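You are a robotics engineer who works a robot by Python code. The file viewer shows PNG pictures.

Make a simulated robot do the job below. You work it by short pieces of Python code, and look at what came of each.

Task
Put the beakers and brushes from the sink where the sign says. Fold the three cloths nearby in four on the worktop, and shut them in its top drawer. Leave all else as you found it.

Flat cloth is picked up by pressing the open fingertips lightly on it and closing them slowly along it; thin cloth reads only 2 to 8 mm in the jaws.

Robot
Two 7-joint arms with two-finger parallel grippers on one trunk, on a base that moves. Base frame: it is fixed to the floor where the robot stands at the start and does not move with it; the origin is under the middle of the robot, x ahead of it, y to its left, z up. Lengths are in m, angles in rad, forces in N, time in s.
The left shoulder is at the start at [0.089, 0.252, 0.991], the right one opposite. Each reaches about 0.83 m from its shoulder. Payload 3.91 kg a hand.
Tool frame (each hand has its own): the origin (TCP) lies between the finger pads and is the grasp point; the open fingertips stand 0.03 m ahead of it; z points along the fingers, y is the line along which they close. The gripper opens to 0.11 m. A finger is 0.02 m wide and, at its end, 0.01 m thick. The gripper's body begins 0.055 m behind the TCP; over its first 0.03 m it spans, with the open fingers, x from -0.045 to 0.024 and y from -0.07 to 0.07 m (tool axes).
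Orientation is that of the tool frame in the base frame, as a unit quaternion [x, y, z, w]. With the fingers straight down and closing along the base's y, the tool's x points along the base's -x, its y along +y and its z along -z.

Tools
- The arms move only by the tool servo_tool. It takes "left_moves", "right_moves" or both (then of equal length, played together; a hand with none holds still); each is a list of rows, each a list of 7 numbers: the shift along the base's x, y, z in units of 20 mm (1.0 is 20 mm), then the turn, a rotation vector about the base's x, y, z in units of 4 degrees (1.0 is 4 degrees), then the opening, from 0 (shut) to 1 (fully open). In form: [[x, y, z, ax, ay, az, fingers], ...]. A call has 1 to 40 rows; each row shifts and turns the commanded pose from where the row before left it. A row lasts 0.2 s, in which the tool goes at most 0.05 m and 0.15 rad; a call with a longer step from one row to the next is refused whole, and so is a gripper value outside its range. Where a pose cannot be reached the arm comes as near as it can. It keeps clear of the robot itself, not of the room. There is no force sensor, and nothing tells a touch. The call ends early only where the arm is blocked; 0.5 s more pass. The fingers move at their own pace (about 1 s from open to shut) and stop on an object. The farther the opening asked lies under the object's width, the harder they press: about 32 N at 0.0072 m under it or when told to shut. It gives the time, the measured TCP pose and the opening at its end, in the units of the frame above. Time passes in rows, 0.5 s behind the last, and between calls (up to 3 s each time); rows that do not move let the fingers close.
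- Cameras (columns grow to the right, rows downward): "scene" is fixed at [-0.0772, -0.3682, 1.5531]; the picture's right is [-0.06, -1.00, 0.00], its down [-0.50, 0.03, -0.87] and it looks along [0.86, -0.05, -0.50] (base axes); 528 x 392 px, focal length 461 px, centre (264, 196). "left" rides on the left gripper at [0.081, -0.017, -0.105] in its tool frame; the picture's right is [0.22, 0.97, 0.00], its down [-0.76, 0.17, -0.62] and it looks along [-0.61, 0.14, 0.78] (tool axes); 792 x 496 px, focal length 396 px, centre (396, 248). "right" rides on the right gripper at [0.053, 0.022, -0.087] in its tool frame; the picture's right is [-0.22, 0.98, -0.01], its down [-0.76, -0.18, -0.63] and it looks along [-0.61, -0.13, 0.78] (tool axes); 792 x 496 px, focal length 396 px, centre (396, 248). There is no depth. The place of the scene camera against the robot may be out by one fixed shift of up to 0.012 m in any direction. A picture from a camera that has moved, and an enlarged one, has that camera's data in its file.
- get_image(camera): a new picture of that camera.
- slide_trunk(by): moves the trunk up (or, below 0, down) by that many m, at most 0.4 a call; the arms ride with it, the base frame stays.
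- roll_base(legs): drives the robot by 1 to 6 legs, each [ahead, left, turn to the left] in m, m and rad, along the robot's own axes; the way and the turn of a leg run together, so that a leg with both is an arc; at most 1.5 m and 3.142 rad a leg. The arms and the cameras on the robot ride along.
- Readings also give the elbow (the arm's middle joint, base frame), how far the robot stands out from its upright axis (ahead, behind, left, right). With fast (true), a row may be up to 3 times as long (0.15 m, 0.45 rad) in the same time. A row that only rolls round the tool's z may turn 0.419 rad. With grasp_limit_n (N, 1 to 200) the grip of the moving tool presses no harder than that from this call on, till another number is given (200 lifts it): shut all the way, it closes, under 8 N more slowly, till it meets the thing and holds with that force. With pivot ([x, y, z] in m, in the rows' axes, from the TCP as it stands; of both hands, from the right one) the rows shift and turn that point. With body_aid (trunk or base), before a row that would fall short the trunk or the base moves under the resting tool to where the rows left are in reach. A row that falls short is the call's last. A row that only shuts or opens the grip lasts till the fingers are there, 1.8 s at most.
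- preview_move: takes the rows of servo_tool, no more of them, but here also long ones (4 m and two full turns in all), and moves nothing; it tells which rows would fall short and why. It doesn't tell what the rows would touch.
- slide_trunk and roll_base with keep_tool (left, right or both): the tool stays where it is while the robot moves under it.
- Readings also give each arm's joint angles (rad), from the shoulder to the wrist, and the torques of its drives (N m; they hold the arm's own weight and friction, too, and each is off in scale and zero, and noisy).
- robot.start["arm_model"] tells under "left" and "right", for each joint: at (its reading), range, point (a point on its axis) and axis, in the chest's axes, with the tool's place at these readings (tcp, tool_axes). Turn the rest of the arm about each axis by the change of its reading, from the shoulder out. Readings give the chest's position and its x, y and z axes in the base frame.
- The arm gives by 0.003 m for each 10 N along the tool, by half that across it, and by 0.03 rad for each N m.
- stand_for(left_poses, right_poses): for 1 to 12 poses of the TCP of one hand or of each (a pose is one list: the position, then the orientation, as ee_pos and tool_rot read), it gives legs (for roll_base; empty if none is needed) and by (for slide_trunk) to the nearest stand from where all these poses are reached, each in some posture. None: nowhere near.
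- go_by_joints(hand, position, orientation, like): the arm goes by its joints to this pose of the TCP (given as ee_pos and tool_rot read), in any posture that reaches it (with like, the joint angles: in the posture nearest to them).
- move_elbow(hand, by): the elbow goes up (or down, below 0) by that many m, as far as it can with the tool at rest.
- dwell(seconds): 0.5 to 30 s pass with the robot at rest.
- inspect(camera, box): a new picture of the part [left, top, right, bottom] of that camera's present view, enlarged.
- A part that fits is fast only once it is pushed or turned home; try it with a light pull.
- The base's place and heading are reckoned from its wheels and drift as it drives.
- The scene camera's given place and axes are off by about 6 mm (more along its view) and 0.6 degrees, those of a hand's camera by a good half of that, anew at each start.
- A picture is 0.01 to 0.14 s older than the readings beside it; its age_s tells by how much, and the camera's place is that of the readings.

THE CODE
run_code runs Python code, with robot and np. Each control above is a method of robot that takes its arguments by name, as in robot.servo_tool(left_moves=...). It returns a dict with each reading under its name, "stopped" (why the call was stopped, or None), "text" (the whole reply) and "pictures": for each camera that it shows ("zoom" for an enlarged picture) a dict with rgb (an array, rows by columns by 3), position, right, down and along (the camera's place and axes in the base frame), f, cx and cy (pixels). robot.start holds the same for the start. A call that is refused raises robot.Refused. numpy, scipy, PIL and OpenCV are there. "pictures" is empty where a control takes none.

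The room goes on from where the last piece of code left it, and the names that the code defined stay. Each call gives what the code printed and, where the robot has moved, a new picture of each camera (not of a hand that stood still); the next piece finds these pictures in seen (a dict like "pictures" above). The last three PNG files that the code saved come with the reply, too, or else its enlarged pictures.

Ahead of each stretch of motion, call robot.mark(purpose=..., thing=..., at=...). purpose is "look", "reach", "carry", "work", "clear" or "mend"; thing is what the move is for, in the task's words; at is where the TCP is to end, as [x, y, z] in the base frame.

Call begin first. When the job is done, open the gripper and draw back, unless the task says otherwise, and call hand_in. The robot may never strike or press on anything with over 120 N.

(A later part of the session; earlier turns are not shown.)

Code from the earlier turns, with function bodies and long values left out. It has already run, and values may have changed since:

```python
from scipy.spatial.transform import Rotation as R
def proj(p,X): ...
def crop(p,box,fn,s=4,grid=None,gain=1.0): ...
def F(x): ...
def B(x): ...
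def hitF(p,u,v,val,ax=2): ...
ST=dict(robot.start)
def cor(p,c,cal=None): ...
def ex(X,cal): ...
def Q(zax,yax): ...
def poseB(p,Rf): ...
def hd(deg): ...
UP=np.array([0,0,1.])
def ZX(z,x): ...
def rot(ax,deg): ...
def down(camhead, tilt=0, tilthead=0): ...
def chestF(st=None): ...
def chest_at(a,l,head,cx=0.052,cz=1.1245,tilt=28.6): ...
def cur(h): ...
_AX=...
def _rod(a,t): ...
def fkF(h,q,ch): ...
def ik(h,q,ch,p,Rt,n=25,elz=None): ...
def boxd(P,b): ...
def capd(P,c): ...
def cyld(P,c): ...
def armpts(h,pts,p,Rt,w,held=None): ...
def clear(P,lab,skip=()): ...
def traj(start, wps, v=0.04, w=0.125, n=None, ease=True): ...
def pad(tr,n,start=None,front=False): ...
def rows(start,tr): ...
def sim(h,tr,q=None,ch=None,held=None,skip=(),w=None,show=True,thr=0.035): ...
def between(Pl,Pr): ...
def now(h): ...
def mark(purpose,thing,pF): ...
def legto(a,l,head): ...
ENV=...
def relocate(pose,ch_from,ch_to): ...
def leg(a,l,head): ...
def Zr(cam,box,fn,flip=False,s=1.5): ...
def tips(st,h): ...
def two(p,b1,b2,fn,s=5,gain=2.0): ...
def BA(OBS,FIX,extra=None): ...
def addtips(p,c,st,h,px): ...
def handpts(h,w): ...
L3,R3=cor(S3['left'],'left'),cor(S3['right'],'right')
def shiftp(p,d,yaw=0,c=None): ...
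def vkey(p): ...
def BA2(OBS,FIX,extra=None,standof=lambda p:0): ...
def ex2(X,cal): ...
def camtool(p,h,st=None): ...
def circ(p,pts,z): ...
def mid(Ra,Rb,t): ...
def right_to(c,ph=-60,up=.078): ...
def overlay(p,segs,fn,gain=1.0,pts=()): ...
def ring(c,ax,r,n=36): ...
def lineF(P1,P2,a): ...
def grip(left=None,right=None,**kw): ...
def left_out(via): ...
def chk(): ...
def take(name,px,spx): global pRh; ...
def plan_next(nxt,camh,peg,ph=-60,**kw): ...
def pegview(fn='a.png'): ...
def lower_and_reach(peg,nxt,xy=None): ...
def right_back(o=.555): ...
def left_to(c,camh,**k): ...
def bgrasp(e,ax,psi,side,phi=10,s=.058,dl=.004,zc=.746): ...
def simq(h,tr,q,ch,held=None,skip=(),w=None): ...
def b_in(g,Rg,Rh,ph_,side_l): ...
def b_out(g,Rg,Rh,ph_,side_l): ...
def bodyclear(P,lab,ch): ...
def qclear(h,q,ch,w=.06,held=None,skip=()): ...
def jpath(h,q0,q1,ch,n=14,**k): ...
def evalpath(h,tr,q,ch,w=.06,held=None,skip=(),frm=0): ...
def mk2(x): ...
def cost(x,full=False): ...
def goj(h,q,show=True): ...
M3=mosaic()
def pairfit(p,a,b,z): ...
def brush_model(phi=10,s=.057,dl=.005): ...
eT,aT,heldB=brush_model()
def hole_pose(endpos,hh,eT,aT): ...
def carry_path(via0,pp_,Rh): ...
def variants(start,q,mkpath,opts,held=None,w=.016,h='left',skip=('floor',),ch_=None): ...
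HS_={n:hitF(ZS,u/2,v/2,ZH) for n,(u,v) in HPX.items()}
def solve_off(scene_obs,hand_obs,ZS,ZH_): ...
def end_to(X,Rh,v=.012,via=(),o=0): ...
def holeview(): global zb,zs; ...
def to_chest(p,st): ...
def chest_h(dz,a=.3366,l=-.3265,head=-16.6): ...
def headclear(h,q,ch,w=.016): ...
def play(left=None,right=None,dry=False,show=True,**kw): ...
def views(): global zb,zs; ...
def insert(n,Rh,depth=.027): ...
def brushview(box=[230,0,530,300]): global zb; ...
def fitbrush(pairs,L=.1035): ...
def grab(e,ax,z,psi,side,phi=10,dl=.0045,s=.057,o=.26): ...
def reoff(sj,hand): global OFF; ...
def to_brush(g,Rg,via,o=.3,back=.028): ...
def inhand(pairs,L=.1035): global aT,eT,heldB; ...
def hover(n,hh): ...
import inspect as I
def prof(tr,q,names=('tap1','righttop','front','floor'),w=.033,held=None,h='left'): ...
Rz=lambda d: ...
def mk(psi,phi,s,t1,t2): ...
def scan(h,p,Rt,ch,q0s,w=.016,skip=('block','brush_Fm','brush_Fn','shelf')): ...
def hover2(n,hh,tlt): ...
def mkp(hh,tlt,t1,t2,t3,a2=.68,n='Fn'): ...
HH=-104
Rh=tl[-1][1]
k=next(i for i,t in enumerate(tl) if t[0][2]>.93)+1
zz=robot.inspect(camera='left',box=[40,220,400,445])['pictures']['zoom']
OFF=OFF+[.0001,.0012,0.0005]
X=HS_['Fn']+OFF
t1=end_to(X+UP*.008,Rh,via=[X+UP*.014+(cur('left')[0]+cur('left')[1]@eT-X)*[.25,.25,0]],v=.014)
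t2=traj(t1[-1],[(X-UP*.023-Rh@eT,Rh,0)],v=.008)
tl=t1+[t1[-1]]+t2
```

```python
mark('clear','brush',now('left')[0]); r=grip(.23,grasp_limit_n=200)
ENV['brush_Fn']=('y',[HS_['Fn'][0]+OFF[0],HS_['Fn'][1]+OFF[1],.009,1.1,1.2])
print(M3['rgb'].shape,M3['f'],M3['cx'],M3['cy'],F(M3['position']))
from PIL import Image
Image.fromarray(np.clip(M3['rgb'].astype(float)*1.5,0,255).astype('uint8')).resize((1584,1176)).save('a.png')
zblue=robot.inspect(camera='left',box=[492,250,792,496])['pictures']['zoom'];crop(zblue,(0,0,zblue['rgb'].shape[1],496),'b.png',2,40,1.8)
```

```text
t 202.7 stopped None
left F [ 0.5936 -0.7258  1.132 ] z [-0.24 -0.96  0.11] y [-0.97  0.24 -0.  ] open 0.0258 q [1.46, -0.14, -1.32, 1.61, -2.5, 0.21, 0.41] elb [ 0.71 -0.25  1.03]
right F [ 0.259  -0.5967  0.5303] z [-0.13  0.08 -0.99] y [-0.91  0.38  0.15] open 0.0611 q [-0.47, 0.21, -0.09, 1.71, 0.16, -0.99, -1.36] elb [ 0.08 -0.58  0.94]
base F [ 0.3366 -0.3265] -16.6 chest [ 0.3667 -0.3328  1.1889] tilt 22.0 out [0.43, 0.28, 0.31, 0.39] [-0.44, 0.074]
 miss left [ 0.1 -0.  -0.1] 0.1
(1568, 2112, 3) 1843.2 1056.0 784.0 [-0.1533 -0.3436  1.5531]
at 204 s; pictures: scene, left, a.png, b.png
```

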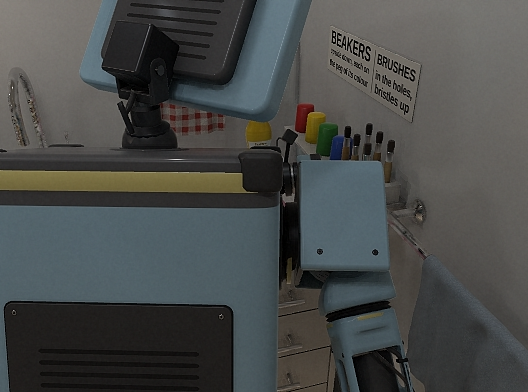

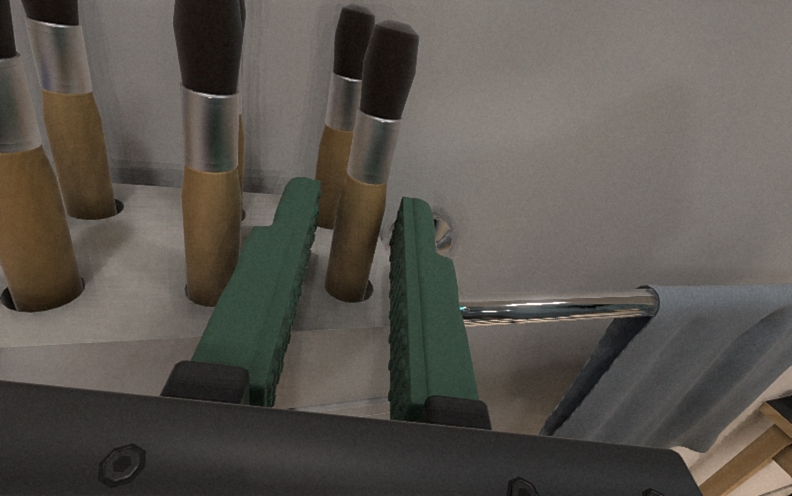

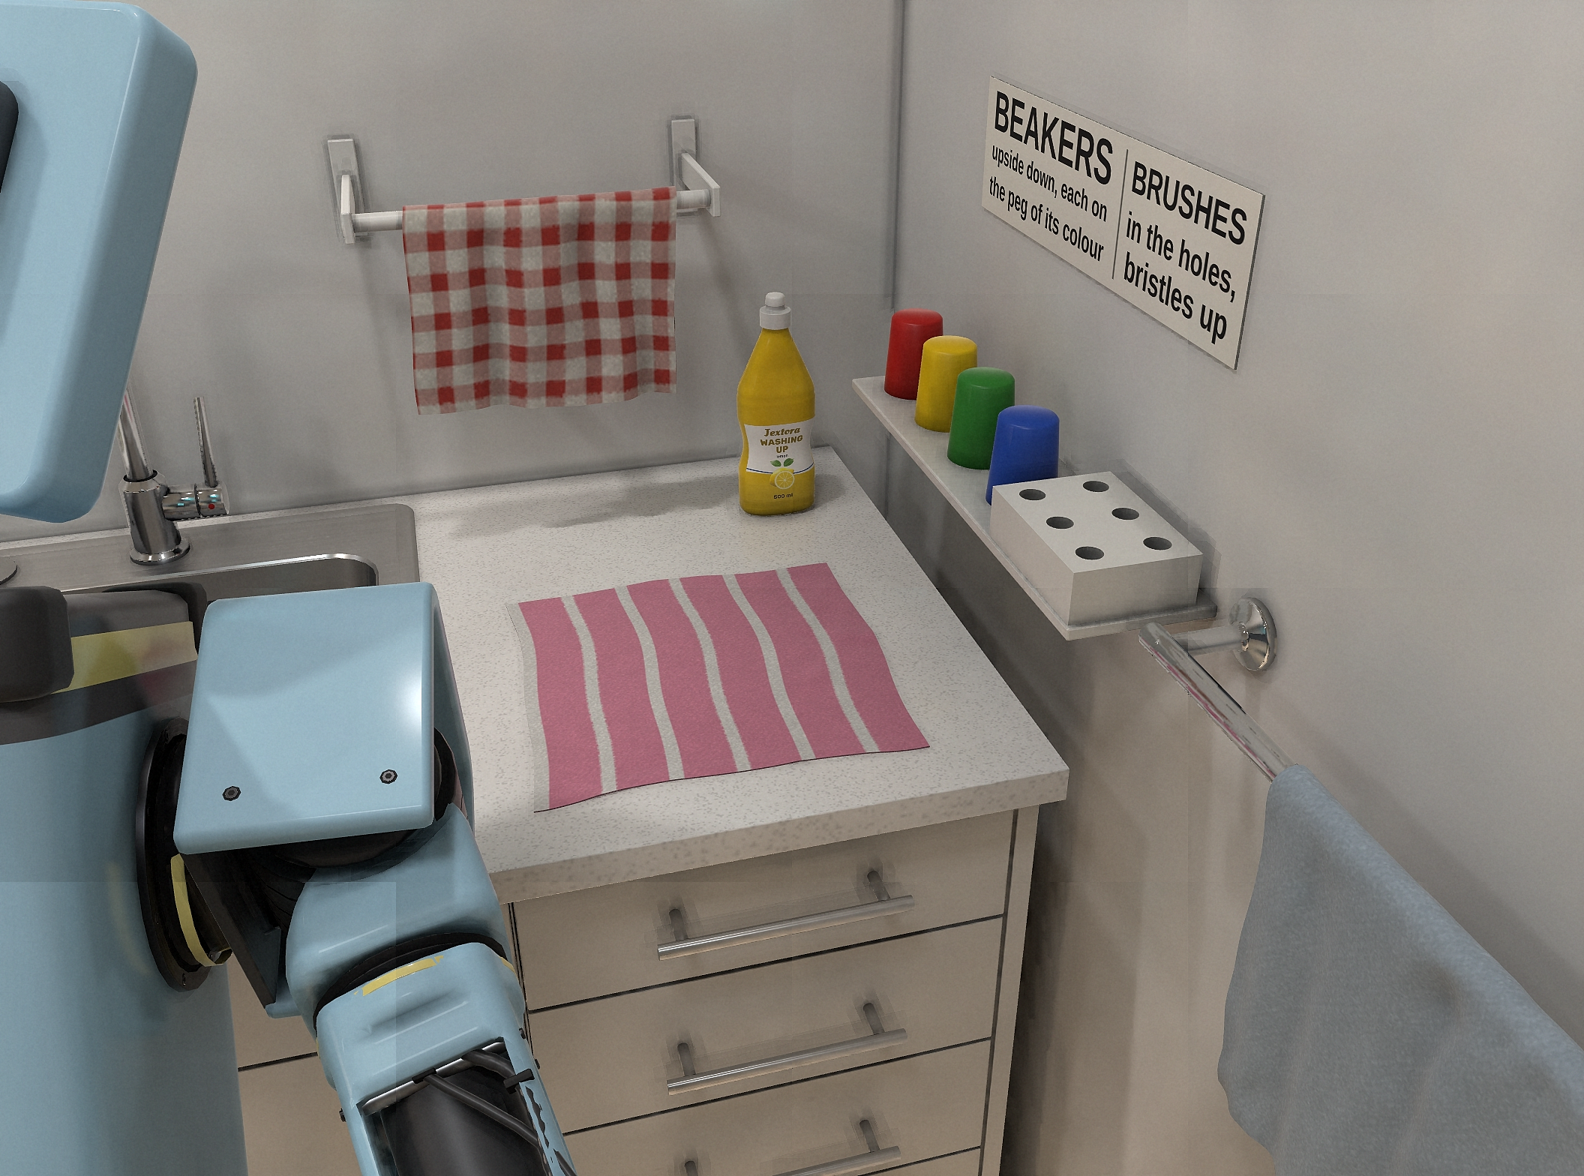

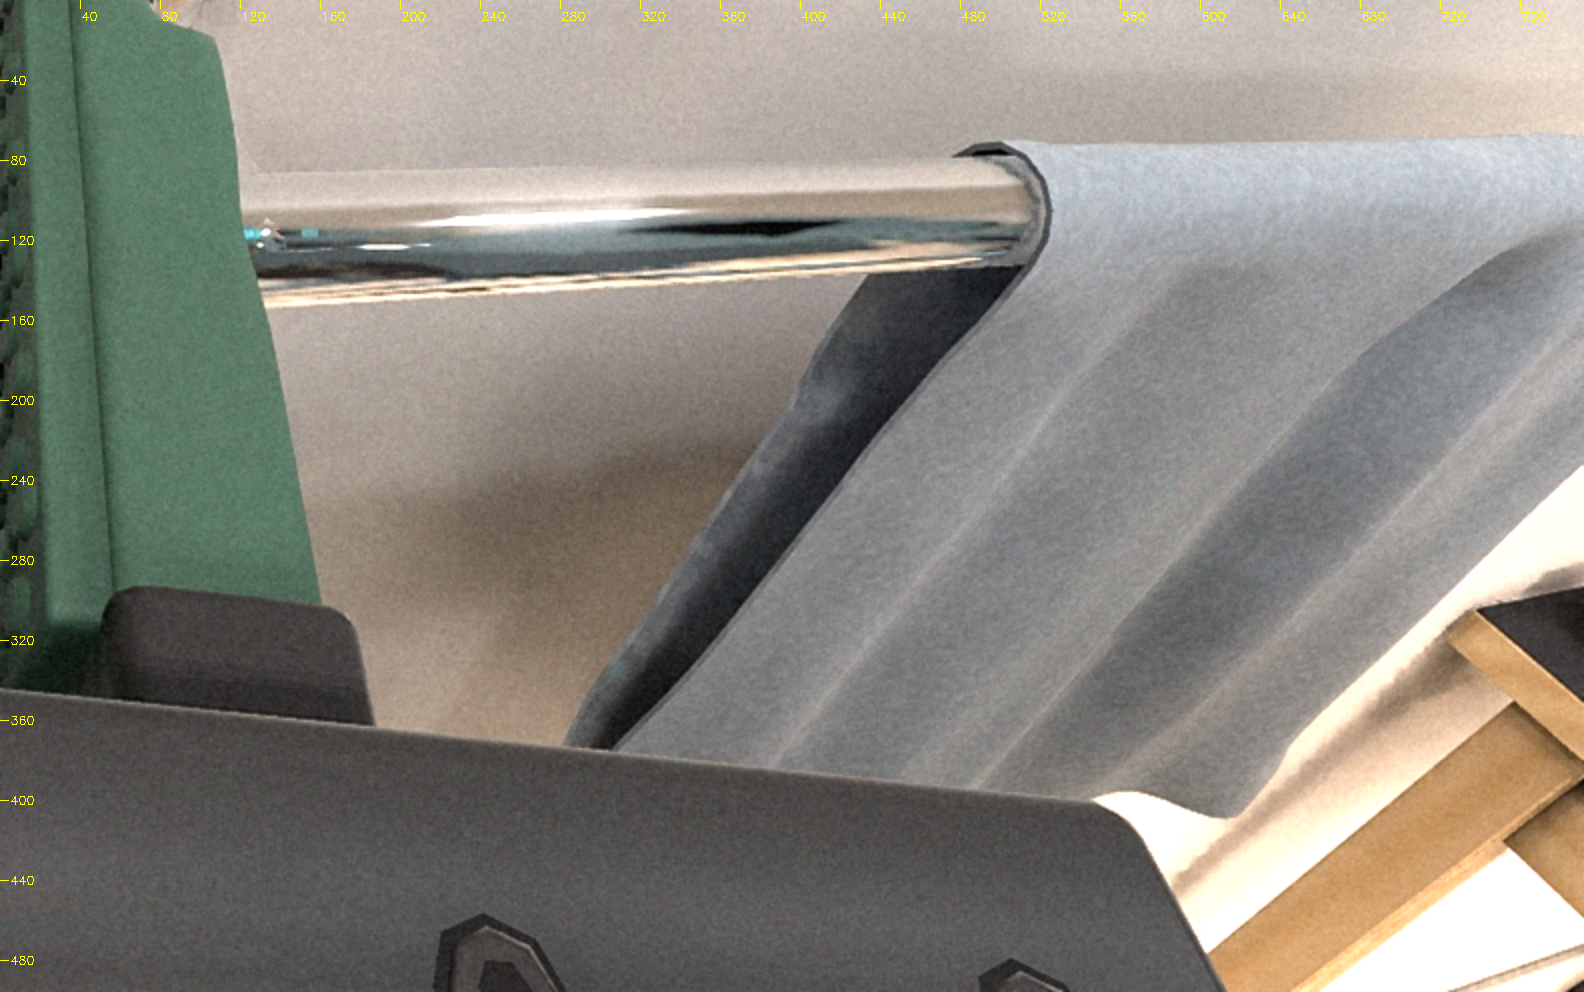

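```python
ZB=cor(zblue,'left')
print('blue far bottom corner',[hitF(ZB,612,408,l_,ax=1).round(3) for l_ in(-.75,-.765)],'top near',hitF(ZB,524,105,-.765,ax=1).round(3),'rear edge',[hitF(ZB,u,v,-.762,ax=1).round(3) for u,v in[(790,234),(700,318)]])
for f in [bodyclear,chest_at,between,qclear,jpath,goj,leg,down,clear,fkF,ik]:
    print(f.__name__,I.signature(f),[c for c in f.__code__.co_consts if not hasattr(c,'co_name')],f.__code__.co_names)
print(ENV)
print(_AX['right'][3].round(2).tolist())
ch=chestF();print(ch)
for h in('left','right'):print(h,fkF(h,np.array(ST[h+'_joint angles']),ch)[2].round(3).tolist())
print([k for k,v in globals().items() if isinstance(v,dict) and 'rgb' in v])
```

```text
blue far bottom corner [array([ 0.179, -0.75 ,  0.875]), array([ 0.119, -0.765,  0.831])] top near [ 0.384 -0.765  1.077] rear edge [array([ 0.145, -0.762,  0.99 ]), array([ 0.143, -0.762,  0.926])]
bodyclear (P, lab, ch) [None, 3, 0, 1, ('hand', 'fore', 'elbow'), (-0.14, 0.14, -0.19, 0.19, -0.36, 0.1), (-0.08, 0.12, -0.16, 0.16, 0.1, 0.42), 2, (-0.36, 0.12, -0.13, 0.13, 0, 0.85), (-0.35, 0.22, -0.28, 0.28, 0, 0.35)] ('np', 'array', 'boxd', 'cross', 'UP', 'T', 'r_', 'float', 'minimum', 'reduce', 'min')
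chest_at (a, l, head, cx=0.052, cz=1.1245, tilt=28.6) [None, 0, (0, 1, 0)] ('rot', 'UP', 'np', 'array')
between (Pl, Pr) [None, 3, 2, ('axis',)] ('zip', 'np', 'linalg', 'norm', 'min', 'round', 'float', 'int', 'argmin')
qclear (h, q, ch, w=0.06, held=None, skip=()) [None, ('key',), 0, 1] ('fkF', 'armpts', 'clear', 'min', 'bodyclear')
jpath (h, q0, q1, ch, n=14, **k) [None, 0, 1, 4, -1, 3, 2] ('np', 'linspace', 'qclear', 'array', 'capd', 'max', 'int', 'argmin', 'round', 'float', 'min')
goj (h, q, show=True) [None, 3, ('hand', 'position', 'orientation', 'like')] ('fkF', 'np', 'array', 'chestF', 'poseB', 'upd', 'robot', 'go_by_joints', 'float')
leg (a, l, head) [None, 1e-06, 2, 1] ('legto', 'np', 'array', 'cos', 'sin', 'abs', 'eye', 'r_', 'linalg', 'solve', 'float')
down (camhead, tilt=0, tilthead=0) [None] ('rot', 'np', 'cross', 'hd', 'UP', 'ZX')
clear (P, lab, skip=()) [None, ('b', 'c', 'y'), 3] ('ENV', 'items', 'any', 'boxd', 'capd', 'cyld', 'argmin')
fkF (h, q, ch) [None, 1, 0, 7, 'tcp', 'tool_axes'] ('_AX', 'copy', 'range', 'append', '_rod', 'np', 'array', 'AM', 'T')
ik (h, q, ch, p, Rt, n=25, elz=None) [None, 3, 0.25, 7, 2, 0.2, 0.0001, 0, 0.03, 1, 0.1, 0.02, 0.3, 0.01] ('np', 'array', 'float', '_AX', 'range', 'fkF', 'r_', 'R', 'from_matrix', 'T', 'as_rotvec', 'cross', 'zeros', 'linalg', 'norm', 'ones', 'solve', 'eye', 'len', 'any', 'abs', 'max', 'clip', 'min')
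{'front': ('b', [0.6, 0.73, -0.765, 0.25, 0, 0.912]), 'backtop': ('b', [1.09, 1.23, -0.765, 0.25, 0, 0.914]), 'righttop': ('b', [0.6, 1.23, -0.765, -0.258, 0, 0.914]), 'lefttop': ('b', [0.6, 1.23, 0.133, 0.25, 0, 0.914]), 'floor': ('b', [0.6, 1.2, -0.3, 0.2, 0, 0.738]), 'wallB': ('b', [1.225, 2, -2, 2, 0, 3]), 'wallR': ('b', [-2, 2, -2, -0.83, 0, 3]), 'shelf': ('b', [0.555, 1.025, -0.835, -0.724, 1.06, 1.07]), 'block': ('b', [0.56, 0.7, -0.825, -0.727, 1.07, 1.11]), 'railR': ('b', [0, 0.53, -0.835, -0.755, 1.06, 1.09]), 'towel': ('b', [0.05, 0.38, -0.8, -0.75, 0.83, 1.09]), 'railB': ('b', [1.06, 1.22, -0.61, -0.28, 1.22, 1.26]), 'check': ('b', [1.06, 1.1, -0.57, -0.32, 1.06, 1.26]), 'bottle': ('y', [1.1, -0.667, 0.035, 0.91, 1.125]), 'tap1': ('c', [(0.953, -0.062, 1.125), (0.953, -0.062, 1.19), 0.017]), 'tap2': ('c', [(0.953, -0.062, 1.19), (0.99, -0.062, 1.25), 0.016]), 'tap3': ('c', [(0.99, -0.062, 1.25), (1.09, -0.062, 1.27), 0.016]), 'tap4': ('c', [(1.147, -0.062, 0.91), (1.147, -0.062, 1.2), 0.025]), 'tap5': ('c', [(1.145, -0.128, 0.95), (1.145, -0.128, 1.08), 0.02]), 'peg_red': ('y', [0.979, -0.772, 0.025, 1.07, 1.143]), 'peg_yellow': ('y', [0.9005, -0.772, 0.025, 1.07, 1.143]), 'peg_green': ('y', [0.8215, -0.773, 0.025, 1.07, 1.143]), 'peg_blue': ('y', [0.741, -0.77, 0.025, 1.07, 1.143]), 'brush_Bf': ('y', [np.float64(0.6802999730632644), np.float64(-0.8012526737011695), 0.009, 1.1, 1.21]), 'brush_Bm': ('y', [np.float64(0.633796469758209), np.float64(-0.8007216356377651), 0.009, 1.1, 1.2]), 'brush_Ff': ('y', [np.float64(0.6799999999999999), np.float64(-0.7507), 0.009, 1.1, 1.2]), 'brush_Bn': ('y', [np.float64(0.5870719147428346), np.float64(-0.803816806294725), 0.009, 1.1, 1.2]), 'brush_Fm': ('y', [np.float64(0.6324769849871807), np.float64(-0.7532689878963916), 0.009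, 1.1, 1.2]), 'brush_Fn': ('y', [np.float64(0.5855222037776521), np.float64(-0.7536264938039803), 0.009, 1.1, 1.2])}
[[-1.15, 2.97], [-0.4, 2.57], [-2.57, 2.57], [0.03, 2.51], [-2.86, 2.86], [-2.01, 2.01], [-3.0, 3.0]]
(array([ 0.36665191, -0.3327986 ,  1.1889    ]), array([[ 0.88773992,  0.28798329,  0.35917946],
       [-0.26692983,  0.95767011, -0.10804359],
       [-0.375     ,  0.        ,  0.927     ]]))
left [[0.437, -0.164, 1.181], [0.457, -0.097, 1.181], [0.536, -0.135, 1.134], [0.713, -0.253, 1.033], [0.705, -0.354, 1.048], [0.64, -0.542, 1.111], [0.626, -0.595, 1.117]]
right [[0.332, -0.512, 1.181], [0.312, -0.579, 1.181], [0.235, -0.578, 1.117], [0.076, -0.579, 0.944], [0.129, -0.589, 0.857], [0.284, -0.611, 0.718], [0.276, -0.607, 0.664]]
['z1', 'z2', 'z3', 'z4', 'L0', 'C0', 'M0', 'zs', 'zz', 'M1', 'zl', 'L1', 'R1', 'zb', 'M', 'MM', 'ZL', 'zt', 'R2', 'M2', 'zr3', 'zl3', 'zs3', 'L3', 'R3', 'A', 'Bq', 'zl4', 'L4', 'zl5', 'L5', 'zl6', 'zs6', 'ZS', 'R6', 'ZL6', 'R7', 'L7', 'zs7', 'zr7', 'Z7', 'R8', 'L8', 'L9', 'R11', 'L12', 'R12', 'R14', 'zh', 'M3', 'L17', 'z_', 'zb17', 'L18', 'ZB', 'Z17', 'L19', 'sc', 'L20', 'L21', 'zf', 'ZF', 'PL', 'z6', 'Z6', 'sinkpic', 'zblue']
at 204 s; pictures: none, as the robot has not moved
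```

```python
rp=robot.get_image(camera='right')['pictures']['right'];crop(rp,(0,0,792,496),'a.png',2,50,1.5)
print(robot.dwell.__doc__)
print(robot.start['text'][:3000])
ims=[Image.fromarray(np.clip(globals()[k]['rgb'].astype(float)*1.5,0,255).astype('uint8')).resize((528,331)) for k in['L0','R1','R2','R3','R6','R7','R8','R11','R14']]
im=Image.new('RGB',(1584,993))
for i,x in enumerate(ims):im.paste(x,((i%3)*528,(i//3)*331))
im.save('b.png')
```

```text
None
t: 0.0
left_ee_pos: [0.5385, 0.0629, 0.9653]
left_tool_rot: [-0.003, 1.0, -0.002, -0.001]
left_opening: 0.1101
left_joint angles: [2.349, 0.3, -1.274, 1.477, -1.454, 1.916, -1.918]
left_joint torques: [19.77, 0.29, 7.74, 0.02, 0.19, -0.21, -0.28]
left_elbow: [0.411, 0.3228, 1.047]
right_ee_pos: [0.4215, -0.4226, 0.9719]
right_tool_rot: [0.001, 1.0, 0.005, 0.002]
right_opening: 0.1101
right_joint angles: [0.476, 2.002, 0.401, 1.944, 2.056, -1.607, 0.508]
right_joint torques: [8.18, 11.63, 7.58, -2.26, -0.11, -0.01, 0.0]
right_elbow: [0.1399, -0.5491, 1.135]
trunk travel left (down, up): [-0.25, 0.264]
robot x, y, heading: [-0.0015, -0.0011, -0.005]
stands out: [0.58, 0.32, 0.39, 0.63]
chest position: [0.0735, 0.0001, 1.0031]
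chest axes: [[0.8068, 0.0, -0.5908], [0.0, 1.0, 0.0], [0.5908, 0.0, 0.8068]]
at 204 s; pictures: a.png, b.png
```

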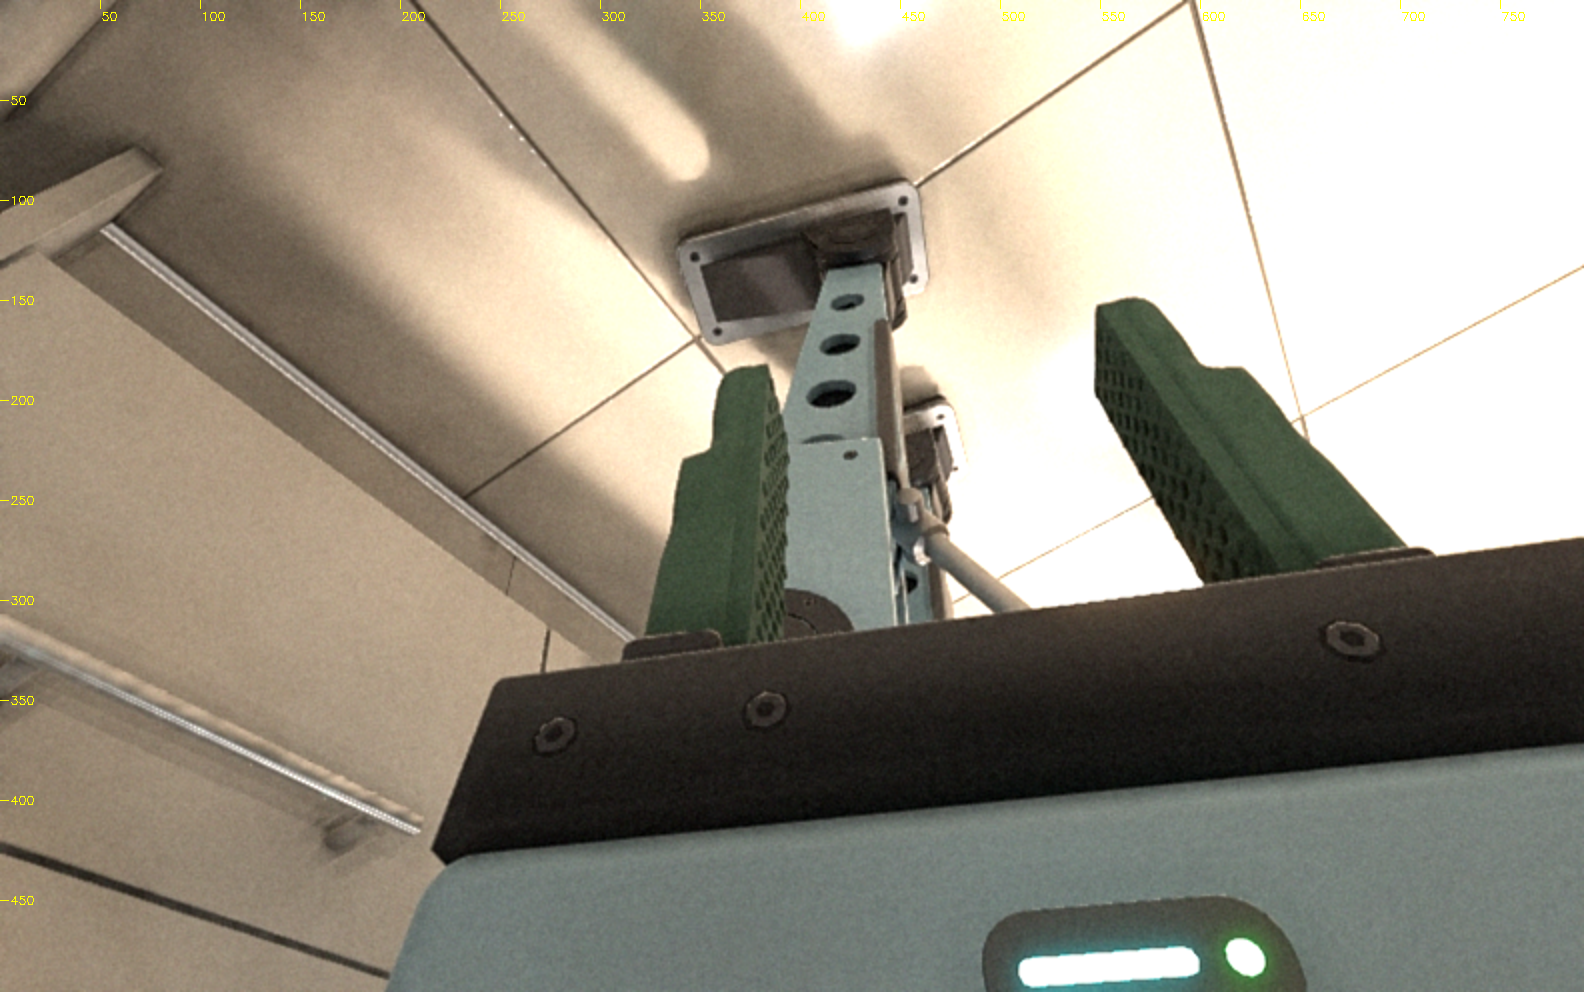

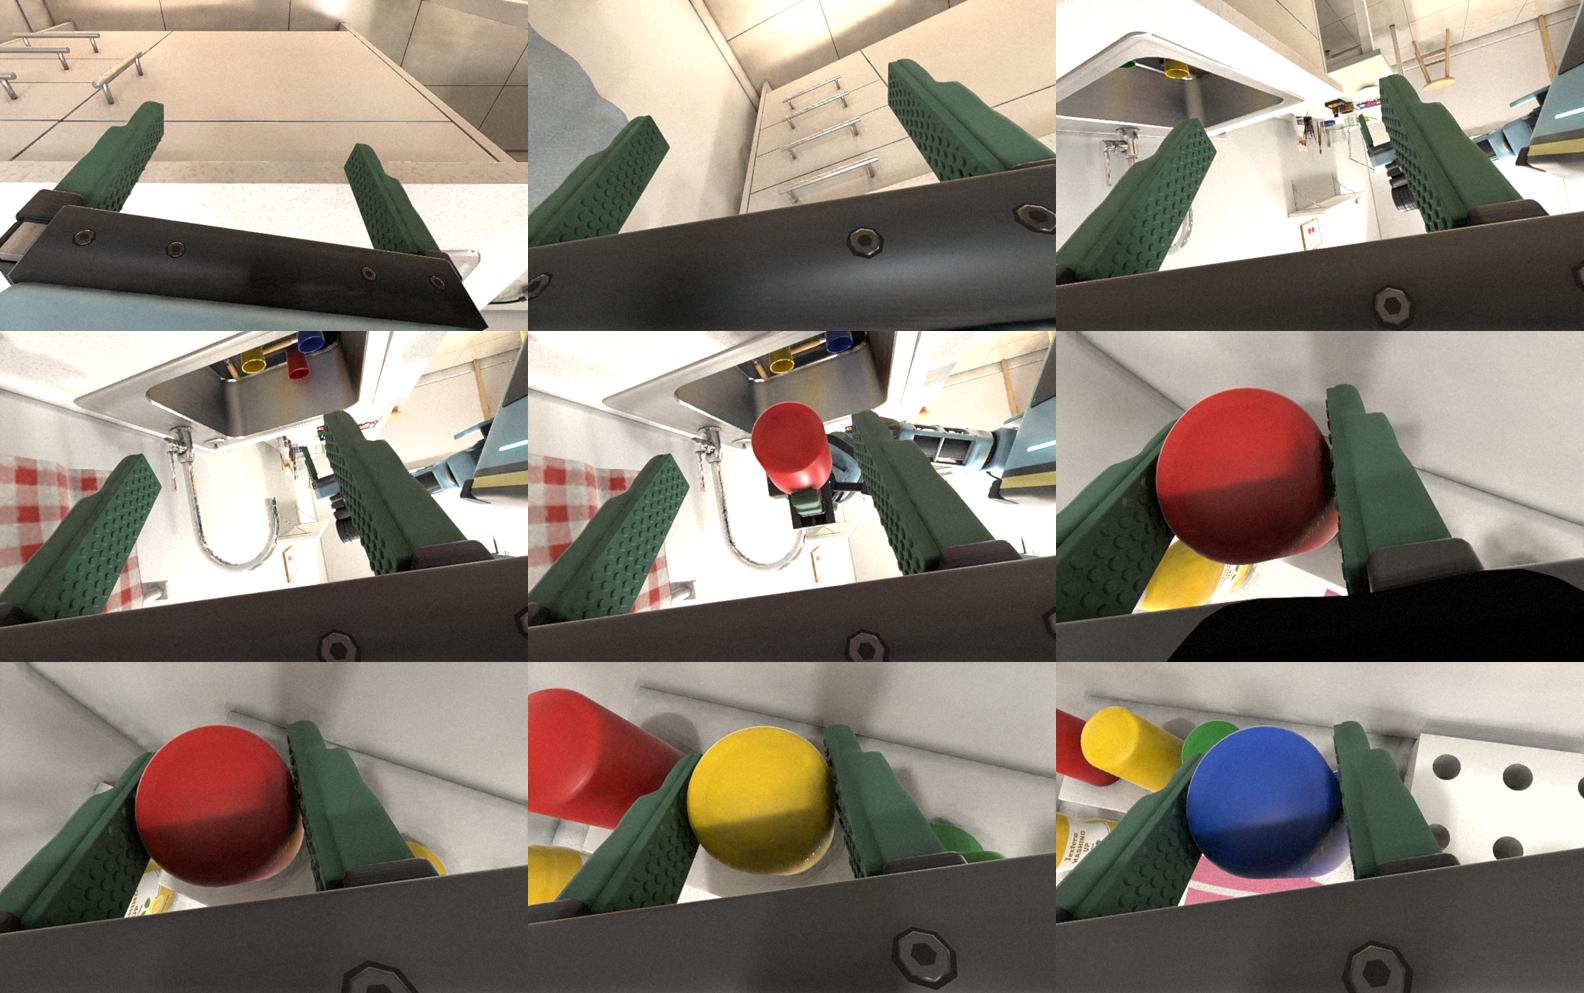

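```python
for k in ['R2','R3','R6','zr3','zr7','L1','L3','L4','L5','L7','L8','L9','L12','L17','L18','L19','L20','L21','zl','zt','zh']:
    p=globals()[k];pp=proj(p,B(np.array([1.08,-.33,1.07])));d=(B(np.array([1.08,-.33,1.07]))-np.array(p['position']))@np.array(p['along'])
    print(k,F(p['position']).round(2),pp.round(0),round(d,2),p['rgb'].shape)
a=np.clip(R3['rgb'].astype(float)*1.3,0,255).astype('uint8')[120:480,0:300]
Image.fromarray(a).rotate(180).resize((1200,1440),Image.BICUBIC).save('a.png')
crop(M3,(480,220,980,600),'b.png',3,50,1.6)
```

```text
R2 [ 0.37 -0.52  1.14] [-83. 282.] 0.47 (496, 792, 3)
R3 [ 0.8  -0.62  1.14] [186. 223.] 0.36 (496, 792, 3)
R6 [ 0.8  -0.62  1.14] [185. 222.] 0.36 (496, 792, 3)
zr3 [ 0.8  -0.62  1.14] [-458.  865.] 0.36 (496, 792, 3)
zr7 [ 0.95 -0.77  1.28] [-204. 1248.] 0.21 (496, 792, 3)
L1 [ 0.46 -0.05  1.2 ] [161. 579.] 0.48 (496, 792, 3)
L3 [ 0.8  -0.04  1.13] [1899. 1558.] -0.08 (496, 792, 3)
L4 [ 0.85 -0.01  0.97] [691. 518.] -0.28 (496, 792, 3)
L5 [ 0.85 -0.    0.91] [642. 438.] -0.34 (496, 792, 3)
L7 [ 0.86 -0.12  0.96] [1472.   78.] -0.11 (496, 792, 3)
L8 [ 0.9  -0.08  0.91] [1028.  169.] -0.18 (496, 792, 3)
L9 [ 0.85 -0.17  0.92] [ 8136. -7920.] -0.01 (496, 792, 3)
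L12 [ 0.81 -0.12  0.97] [926. 422.] -0.21 (496, 792, 3)
L17 [ 0.71 -0.11  1.12] [  1. 459.] 0.29 (496, 792, 3)
L18 [0.79 0.01 0.88] [-5352.  3960.] 0.03 (496, 792, 3)
L19 [ 0.67 -0.67  1.29] [ 3130. -1189.] -0.07 (496, 792, 3)
L20 [ 1.   -0.03  0.87] [510. 335.] -0.34 (496, 792, 3)
L21 [ 1.01 -0.2   0.88] [534. 279.] -0.23 (496, 792, 3)
zl [ 0.46 -0.05  1.2 ] [-234.  918.] 0.48 (496, 792, 3)
zt [ 0.37 -0.52  1.14] [-181.  242.] 0.47 (496, 792, 3)
zh [ 0.72 -0.72  1.29] [-1501.  1540.] 0.25 (496, 792, 3)
at 204 s; pictures: a.png, b.png
```

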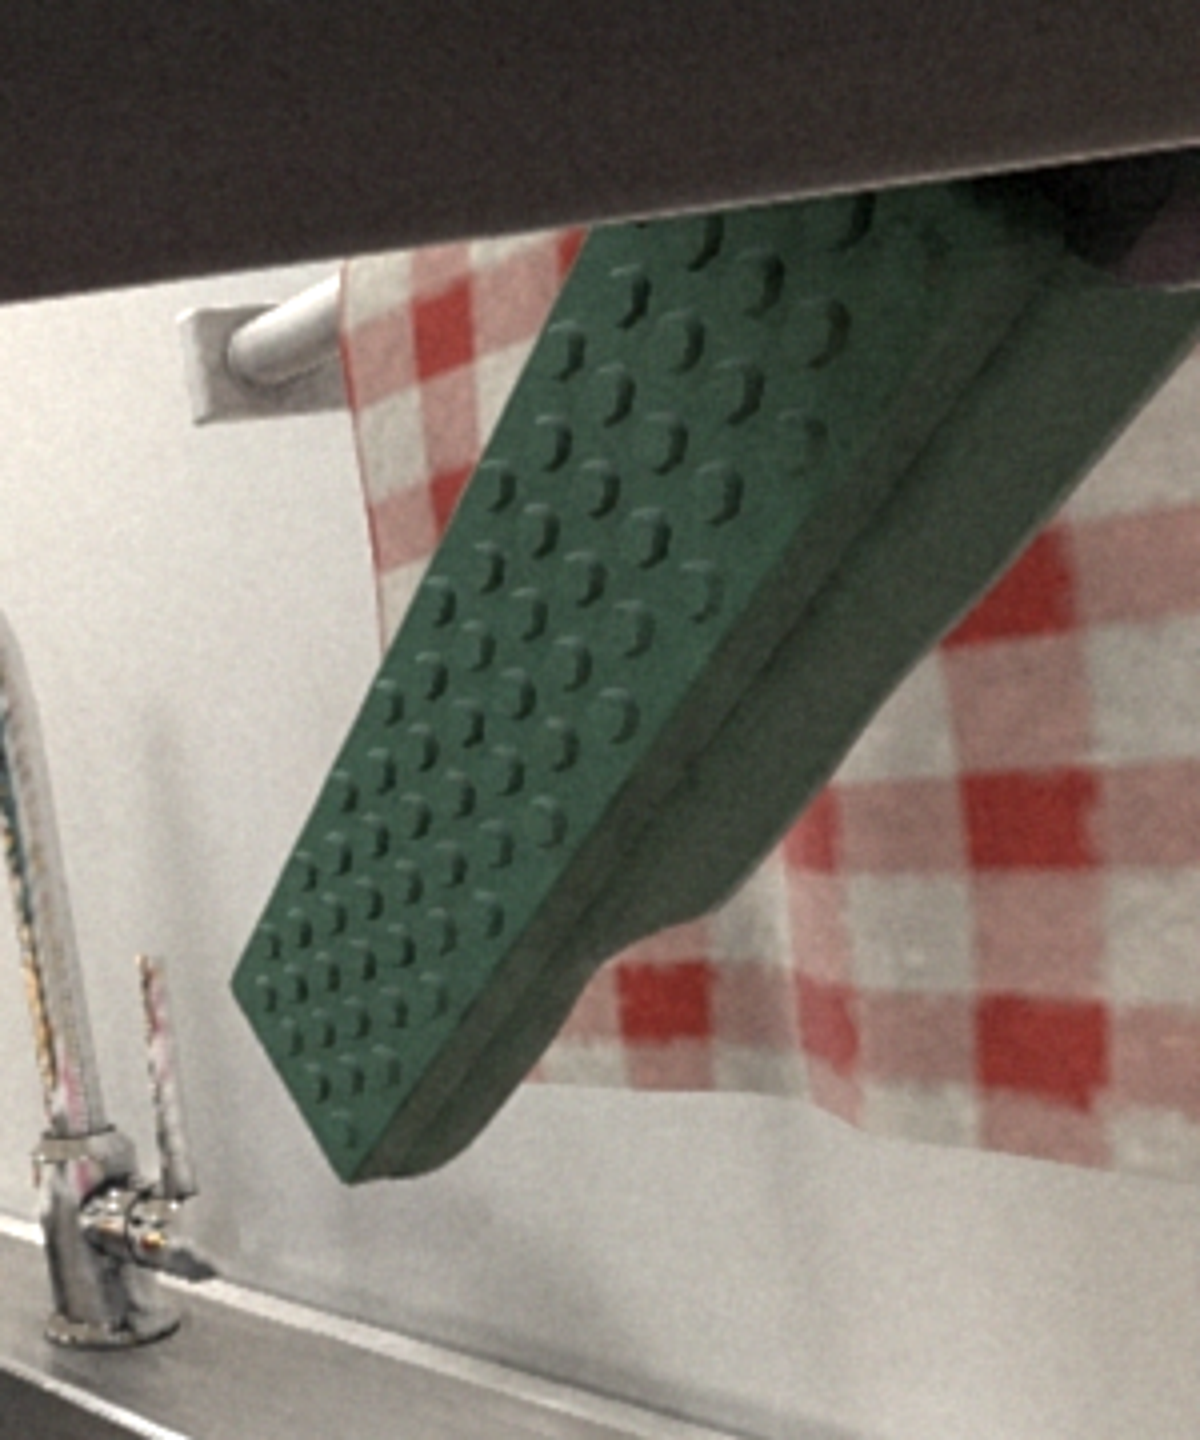

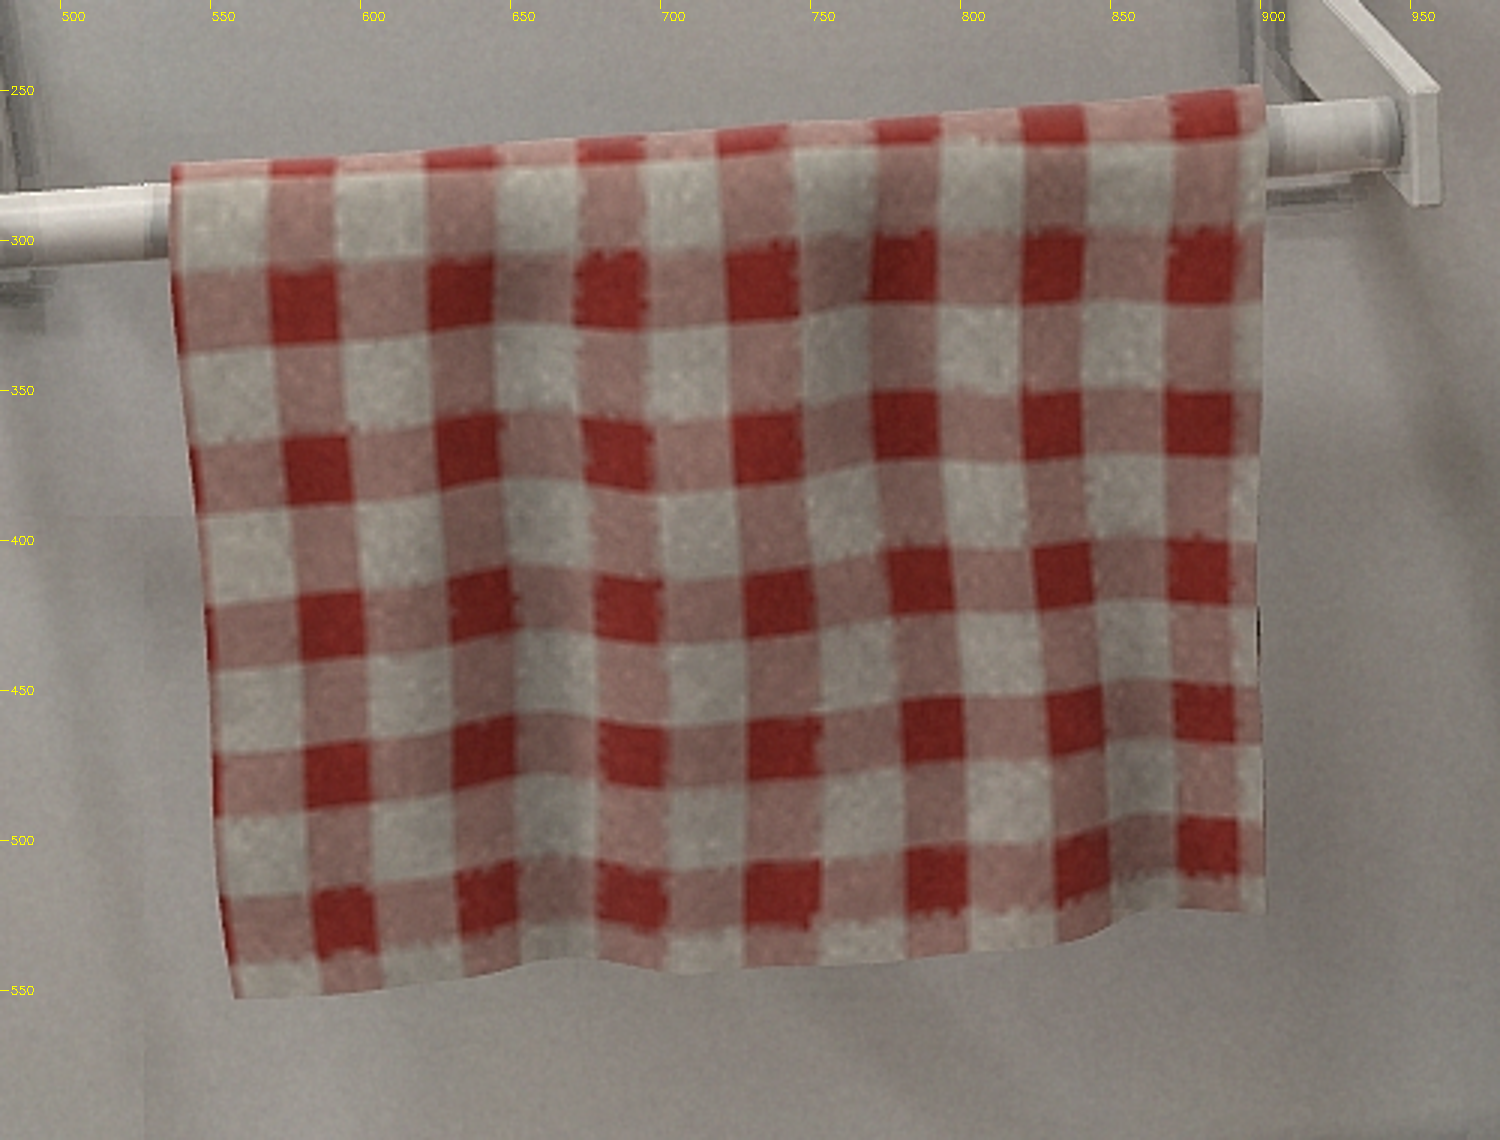

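```python
ZT=.91
def trunk(z):
    d=max(1.267-z,1e-4);return dict(cx=.031*(d/.079)**.72,cz=z,tilt=22*(d/.079)**.41)
def CH(a,l,head,z=1.189): return chest_at(a,l,head,**trunk(z))
def toolR(cam,fwd=0,side=0):
    # cam: heading of the camera side; fwd>0: wrist toward -a; side>0: wrist toward +l
    R0_=down(cam)
    Ry=R.from_rotvec([0,-np.radians(fwd),0]).as_matrix();Rx=R.from_rotvec([-np.radians(side),0,0]).as_matrix()
    return (Ry@Rx if abs(np.sin(np.radians(cam)))>.7 else Rx@Ry)@R0_
print(toolR(90,20,10).round(2),toolR(0,20,0).round(2))
def tipP(tip,Rt): return np.array(tip,float)-Rt[:,2]*.03
SEED={'left':[1.5,.7,-1.2,1.3,-1.8,1.4,.7],'right':[1.0,.1,0,1.3,.1,-1.6,.2]}
def swivels(h,p,Rt,ch,w=.035,skip=('righttop_',),q0=None,n=14):
    q=np.array(SEED[h] if q0 is None else q0,float);q,e,pts=ik(h,q,ch,p,Rt,n=60);out=[];rg=_AX[h][3]
    if e>2e-3:return out
    def J(q):
        p_,R_,pts_=fkF(h,q,ch);Jm=np.zeros((6,7))
        for i in range(7):
            d=q.copy();d[i]+=1e-4;p2,R2,_=fkF(h,d,ch);Jm[:3,i]=(p2-p_)/1e-4;Jm[3:,i]=R.from_matrix(R2@R_.T).as_rotvec()/1e-4
        return Jm
    qs=[q]
    for sg in(1,-1):
        qq=q.copy();prev=None
        for k in range(n):
            v=np.linalg.svd(J(qq))[2][-1]
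            v=v*(sg*np.sign(v[2]) if prev is None else np.sign(v@prev));prev=v
            q2,e,_=ik(h,qq+v*.2,ch,p,Rt,n=8)
            if e>1e-3 or np.abs(q2-qq).max()<.03:break
            qq=q2;qs.append(qq)
    for qq in qs:
        pts=fkF(h,qq,ch)[2];P,lab=armpts(h,pts,p,Rt,w,None)
        m=np.array([l_!='hand' for l_ in lab])|(P[:,2]>ZT+.045)
        P2=P[m];lab2=[l_ for l_,k in zip(lab,m) if k]
        c=clear(P2,lab2,skip);nm=min(c,key=lambda k:c[k][0]);mg=float(np.minimum(qq-rg[:,0],rg[:,1]-qq).min());b=float(bodyclear(P,lab,ch))
        out.append(dict(q=qq,el=pts[3],mg=mg,d=float(c[nm][0]),wl=(nm,c[nm][1]),b=b,sc=min(mg/.3,float(c[nm][0])/.035,b/.04,1.2)))
    return sorted(out,key=lambda o:-o['sc'])
def best(h,tip,Rt,ch,show=True,**k):
    o=swivels(h,tipP(tip,Rt),Rt,ch,**k)
    if not o:
        if show:print('   ',h,np.round(tip,3).tolist(),'out of reach')
        return None
    o=o[0]
    if show:print('   ',h,np.round(tip,3).tolist(),'sc %.2f mg %.2f d %.3f b %.3f'%(o['sc'],o['mg'],o['d'],o['b']),o['wl'],o['q'].round(2).tolist(),o['el'].round(2).tolist())
    return o
K=[('left',(.945,-.39,ZT),toolR(-90,0,15)),('right',(.94,-.665,ZT),toolR(90,0,8)),
   ('left',(.69,-.385,ZT+.01),toolR(-90,25,15)),('right',(.69,-.665,ZT+.01),toolR(90,25,8)),
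   ('left',(.79,-.66,ZT),toolR(0,12,0)),('right',(.68,-.66,ZT),toolR(0,35,0)),
   ('left',(.79,-.40,ZT+.01),toolR(0,12,20)),('right',(.68,-.40,ZT+.01),toolR(0,35,20))]
import time
for S in[(.337,-.327,-16.6,1.189),(.35,-.33,-8,1.189),(.35,-.34,-10,1.23)]:
    t0=time.time();print(S);ch=CH(*S)
    for h,tp,Rt in K:best(h,tp,Rt,ch)
    print(time.time()-t0)
```

```text
[[ 0.06  0.94  0.34]
 [ 0.98 -0.   -0.17]
 [-0.16  0.34 -0.93]] [[ 0.94  0.    0.34]
 [ 0.   -1.    0.  ]
 [ 0.34  0.   -0.94]]
(0.337, -0.327, -16.6, 1.189)
Traceback (most recent call last):
  File "code141", line 52, in <module>
    for h,tp,Rt in K:best(h,tp,Rt,ch)
                     ~~~~^^^^^^^^^^^^
  File "code141", line 38, in best
    o=swivels(h,tipP(tip,Rt),Rt,ch,**k)
  File "code141", line 25, in swivels
    v=np.linalg.svd(J(qq))[2][-1]
                    ~^^^^
  File "code141", line 17, in J
    p_,R_,pts_=fkF(h,q,ch);Jm=np.zeros((6,7))
    ^^^^^^^^^^
ValueError: too many values to unpack (expected 3)
at 204 s; pictures: none, as the robot has not moved
```

```python
x=fkF('left',np.array(ST['left_joint angles']),chestF());print([np.shape(v) for v in x])
def swivels(h,p,Rt,ch,w=.035,skip=(),q0=None,n=14):
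    q=np.array(SEED[h] if q0 is None else q0,float);q,e,pts=ik(h,q,ch,p,Rt,n=60);out=[];rg=_AX[h][3]
    if e>2e-3:return out
    def J(q):
        p_,R_,pts_,ax_=fkF(h,q,ch)[:4];return np.vstack([np.cross(ax_,p_-pts_).T,np.array(ax_).T])
    qs=[q]
    for sg in(1,-1):
        qq=q.copy();prev=None
        for k in range(n):
            v=np.linalg.svd(J(qq))[2][-1]
            v=v*(sg*np.sign(v[2]) if prev is None else np.sign(v@prev));prev=v
            q2,e,_=ik(h,qq+v*.2,ch,p,Rt,n=8)
            if e>1e-3 or np.abs(q2-qq).max()<.03:break
            qq=q2;qs.append(qq)
    for qq in qs:
        pts=fkF(h,qq,ch)[2];P,lab=armpts(h,pts,p,Rt,w,None)
        m=np.array([l_!='hand' for l_ in lab])|(P[:,2]>ZT+.045)
        P2=P[m];lab2=[l_ for l_,k in zip(lab,m) if k]
        c=clear(P2,lab2,skip);nm=min(c,key=lambda k:c[k][0]);mg=float(np.minimum(qq-rg[:,0],rg[:,1]-qq).min());b=float(bodyclear(P,lab,ch))
        out.append(dict(q=qq,el=pts[3],mg=mg,d=float(c[nm][0]),wl=(nm,c[nm][1]),b=b,sc=min(mg/.3,float(c[nm][0])/.035,b/.04,1.2)))
    return sorted(out,key=lambda o:-o['sc'])
for S in[(.337,-.327,-16.6,1.189),(.35,-.33,-8,1.189),(.35,-.34,-10,1.23)]:
    t0=time.time();print(S);ch=CH(*S)
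    for h,tp,Rt in K:best(h,tp,Rt,ch)
    print(time.time()-t0)
```

```text
[(3,), (3, 3), (7, 3), (7, 3)]
(0.337, -0.327, -16.6, 1.189)
    left [0.945, -0.39, 0.91] sc 1.19 mg 0.57 d 0.042 b 0.187 ('righttop', 'hand') [1.67, 0.45, -1.27, 1.31, -1.75, 1.43, -0.48] [0.78, -0.07, 1.1]
    right [0.94, -0.665, 0.91] sc 0.82 mg 0.25 d 0.029 b 0.133 ('block', 'elbow') [1.61, -0.13, -0.3, 0.55, 0.1, -1.76, 1.53] [0.63, -0.62, 1.1]
    left [0.69, -0.385, 0.92] sc 0.26 mg 0.08 d 0.029 b 0.048 ('front', 'elbow') [1.38, 0.42, -1.36, 2.43, -2.49, 1.91, 0.37] [0.74, -0.07, 1.01]
    right [0.69, -0.665, 0.92] sc -1.56 mg 0.01 d -0.055 b 0.117 ('towel', 'upper') [0.82, 0.59, -0.5, 2.37, 0.54, -2.0, 2.13] [0.4, -0.79, 0.94]
    left [0.79, -0.66, 0.91] out of reach
    right [0.68, -0.66, 0.91] sc 0.07 mg 0.02 d 0.020 b 0.015 ('shelf', 'fore') [0.46, 0.02, 0.01, 2.47, 0.21, -1.95, 2.98] [0.36, -0.61, 0.85]
    left [0.79, -0.4, 0.92] sc 1.19 mg 0.41 d 0.042 b 0.150 ('righttop', 'hand') [1.49, 0.58, -1.24, 2.1, -2.14, 1.5, 1.73] [0.76, -0.02, 1.06]
    right [0.68, -0.4, 0.92] out of reach
0.23235440254211426
(0.35, -0.33, -8, 1.189)
    left [0.945, -0.39, 0.91] sc 1.19 mg 0.57 d 0.042 b 0.158 ('righttop', 'hand') [1.7, 0.22, -1.3, 1.15, -1.75, 1.43, -0.56] [0.76, -0.09, 1.11]
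    right [0.94, -0.665, 0.91] sc 0.27 mg 0.08 d 0.036 b 0.125 ('shelf', 'hand') [1.41, -0.32, 0.48, 1.07, -0.76, -1.89, 1.13] [0.66, -0.54, 1.04]
    left [0.69, -0.385, 0.92] sc 0.52 mg 0.16 d 0.042 b 0.044 ('righttop', 'hand') [1.57, 0.3, -1.53, 2.36, -2.4, 1.76, 0.42] [0.74, -0.06, 1.06]
    right [0.69, -0.665, 0.92] out of reach
    left [0.79, -0.66, 0.91] out of reach
    right [0.68, -0.66, 0.91] out of reach
    left [0.79, -0.4, 0.92] sc 1.19 mg 0.51 d 0.042 b 0.156 ('righttop', 'hand') [1.51, 0.4, -1.28, 2.0, -2.13, 1.49, 1.66] [0.74, -0.03, 1.05]
    right [0.68, -0.4, 0.92] out of reach
0.1936650276184082
(0.35, -0.34, -10, 1.23)
    left [0.945, -0.39, 0.91] sc 1.19 mg 0.65 d 0.042 b 0.167 ('righttop', 'hand') [1.55, 0.27, -1.34, 1.12, -1.75, 1.35, -0.6] [0.75, -0.09, 1.13]
    right [0.94, -0.665, 0.91] sc 0.61 mg 0.18 d 0.036 b 0.128 ('shelf', 'hand') [1.28, -0.18, 0.15, 0.87, -0.37, -1.82, 1.37] [0.64, -0.59, 1.07]
    left [0.69, -0.385, 0.92] sc 0.59 mg 0.18 d 0.041 b 0.064 ('front', 'elbow') [1.17, 0.38, -1.41, 2.34, -2.63, 1.79, 0.21] [0.7, -0.05, 1.03]
    right [0.69, -0.665, 0.92] sc -1.46 mg 0.01 d 0.034 b -0.058 ('shelf', 'hand') [0.36, -0.39, 0.17, 2.43, -0.38, -1.93, 0.95] [0.42, -0.48, 0.92]
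    left [0.79, -0.66, 0.91] out of reach
    right [0.68, -0.66, 0.91] sc 0.03 mg 0.01 d 0.021 b 0.004 ('shelf', 'hand') [0.14, 0.04, 0.1, 2.5, 0.2, -1.77, 2.99] [0.32, -0.61, 0.89]
    left [0.79, -0.4, 0.92] sc 1.19 mg 0.53 d 0.042 b 0.168 ('righttop', 'hand') [1.36, 0.48, -1.33, 1.98, -2.2, 1.39, 1.63] [0.72, -0.02, 1.08]
    right [0.68, -0.4, 0.92] sc -1.65 mg 0.01 d 0.042 b -0.066 ('righttop', 'hand') [0.36, -0.15, -1.05, 2.15, 2.38, 2.0, 0.33] [0.4, -0.53, 0.9]
0.2461562156677246
at 204 s; pictures: none, as the robot has not moved
```

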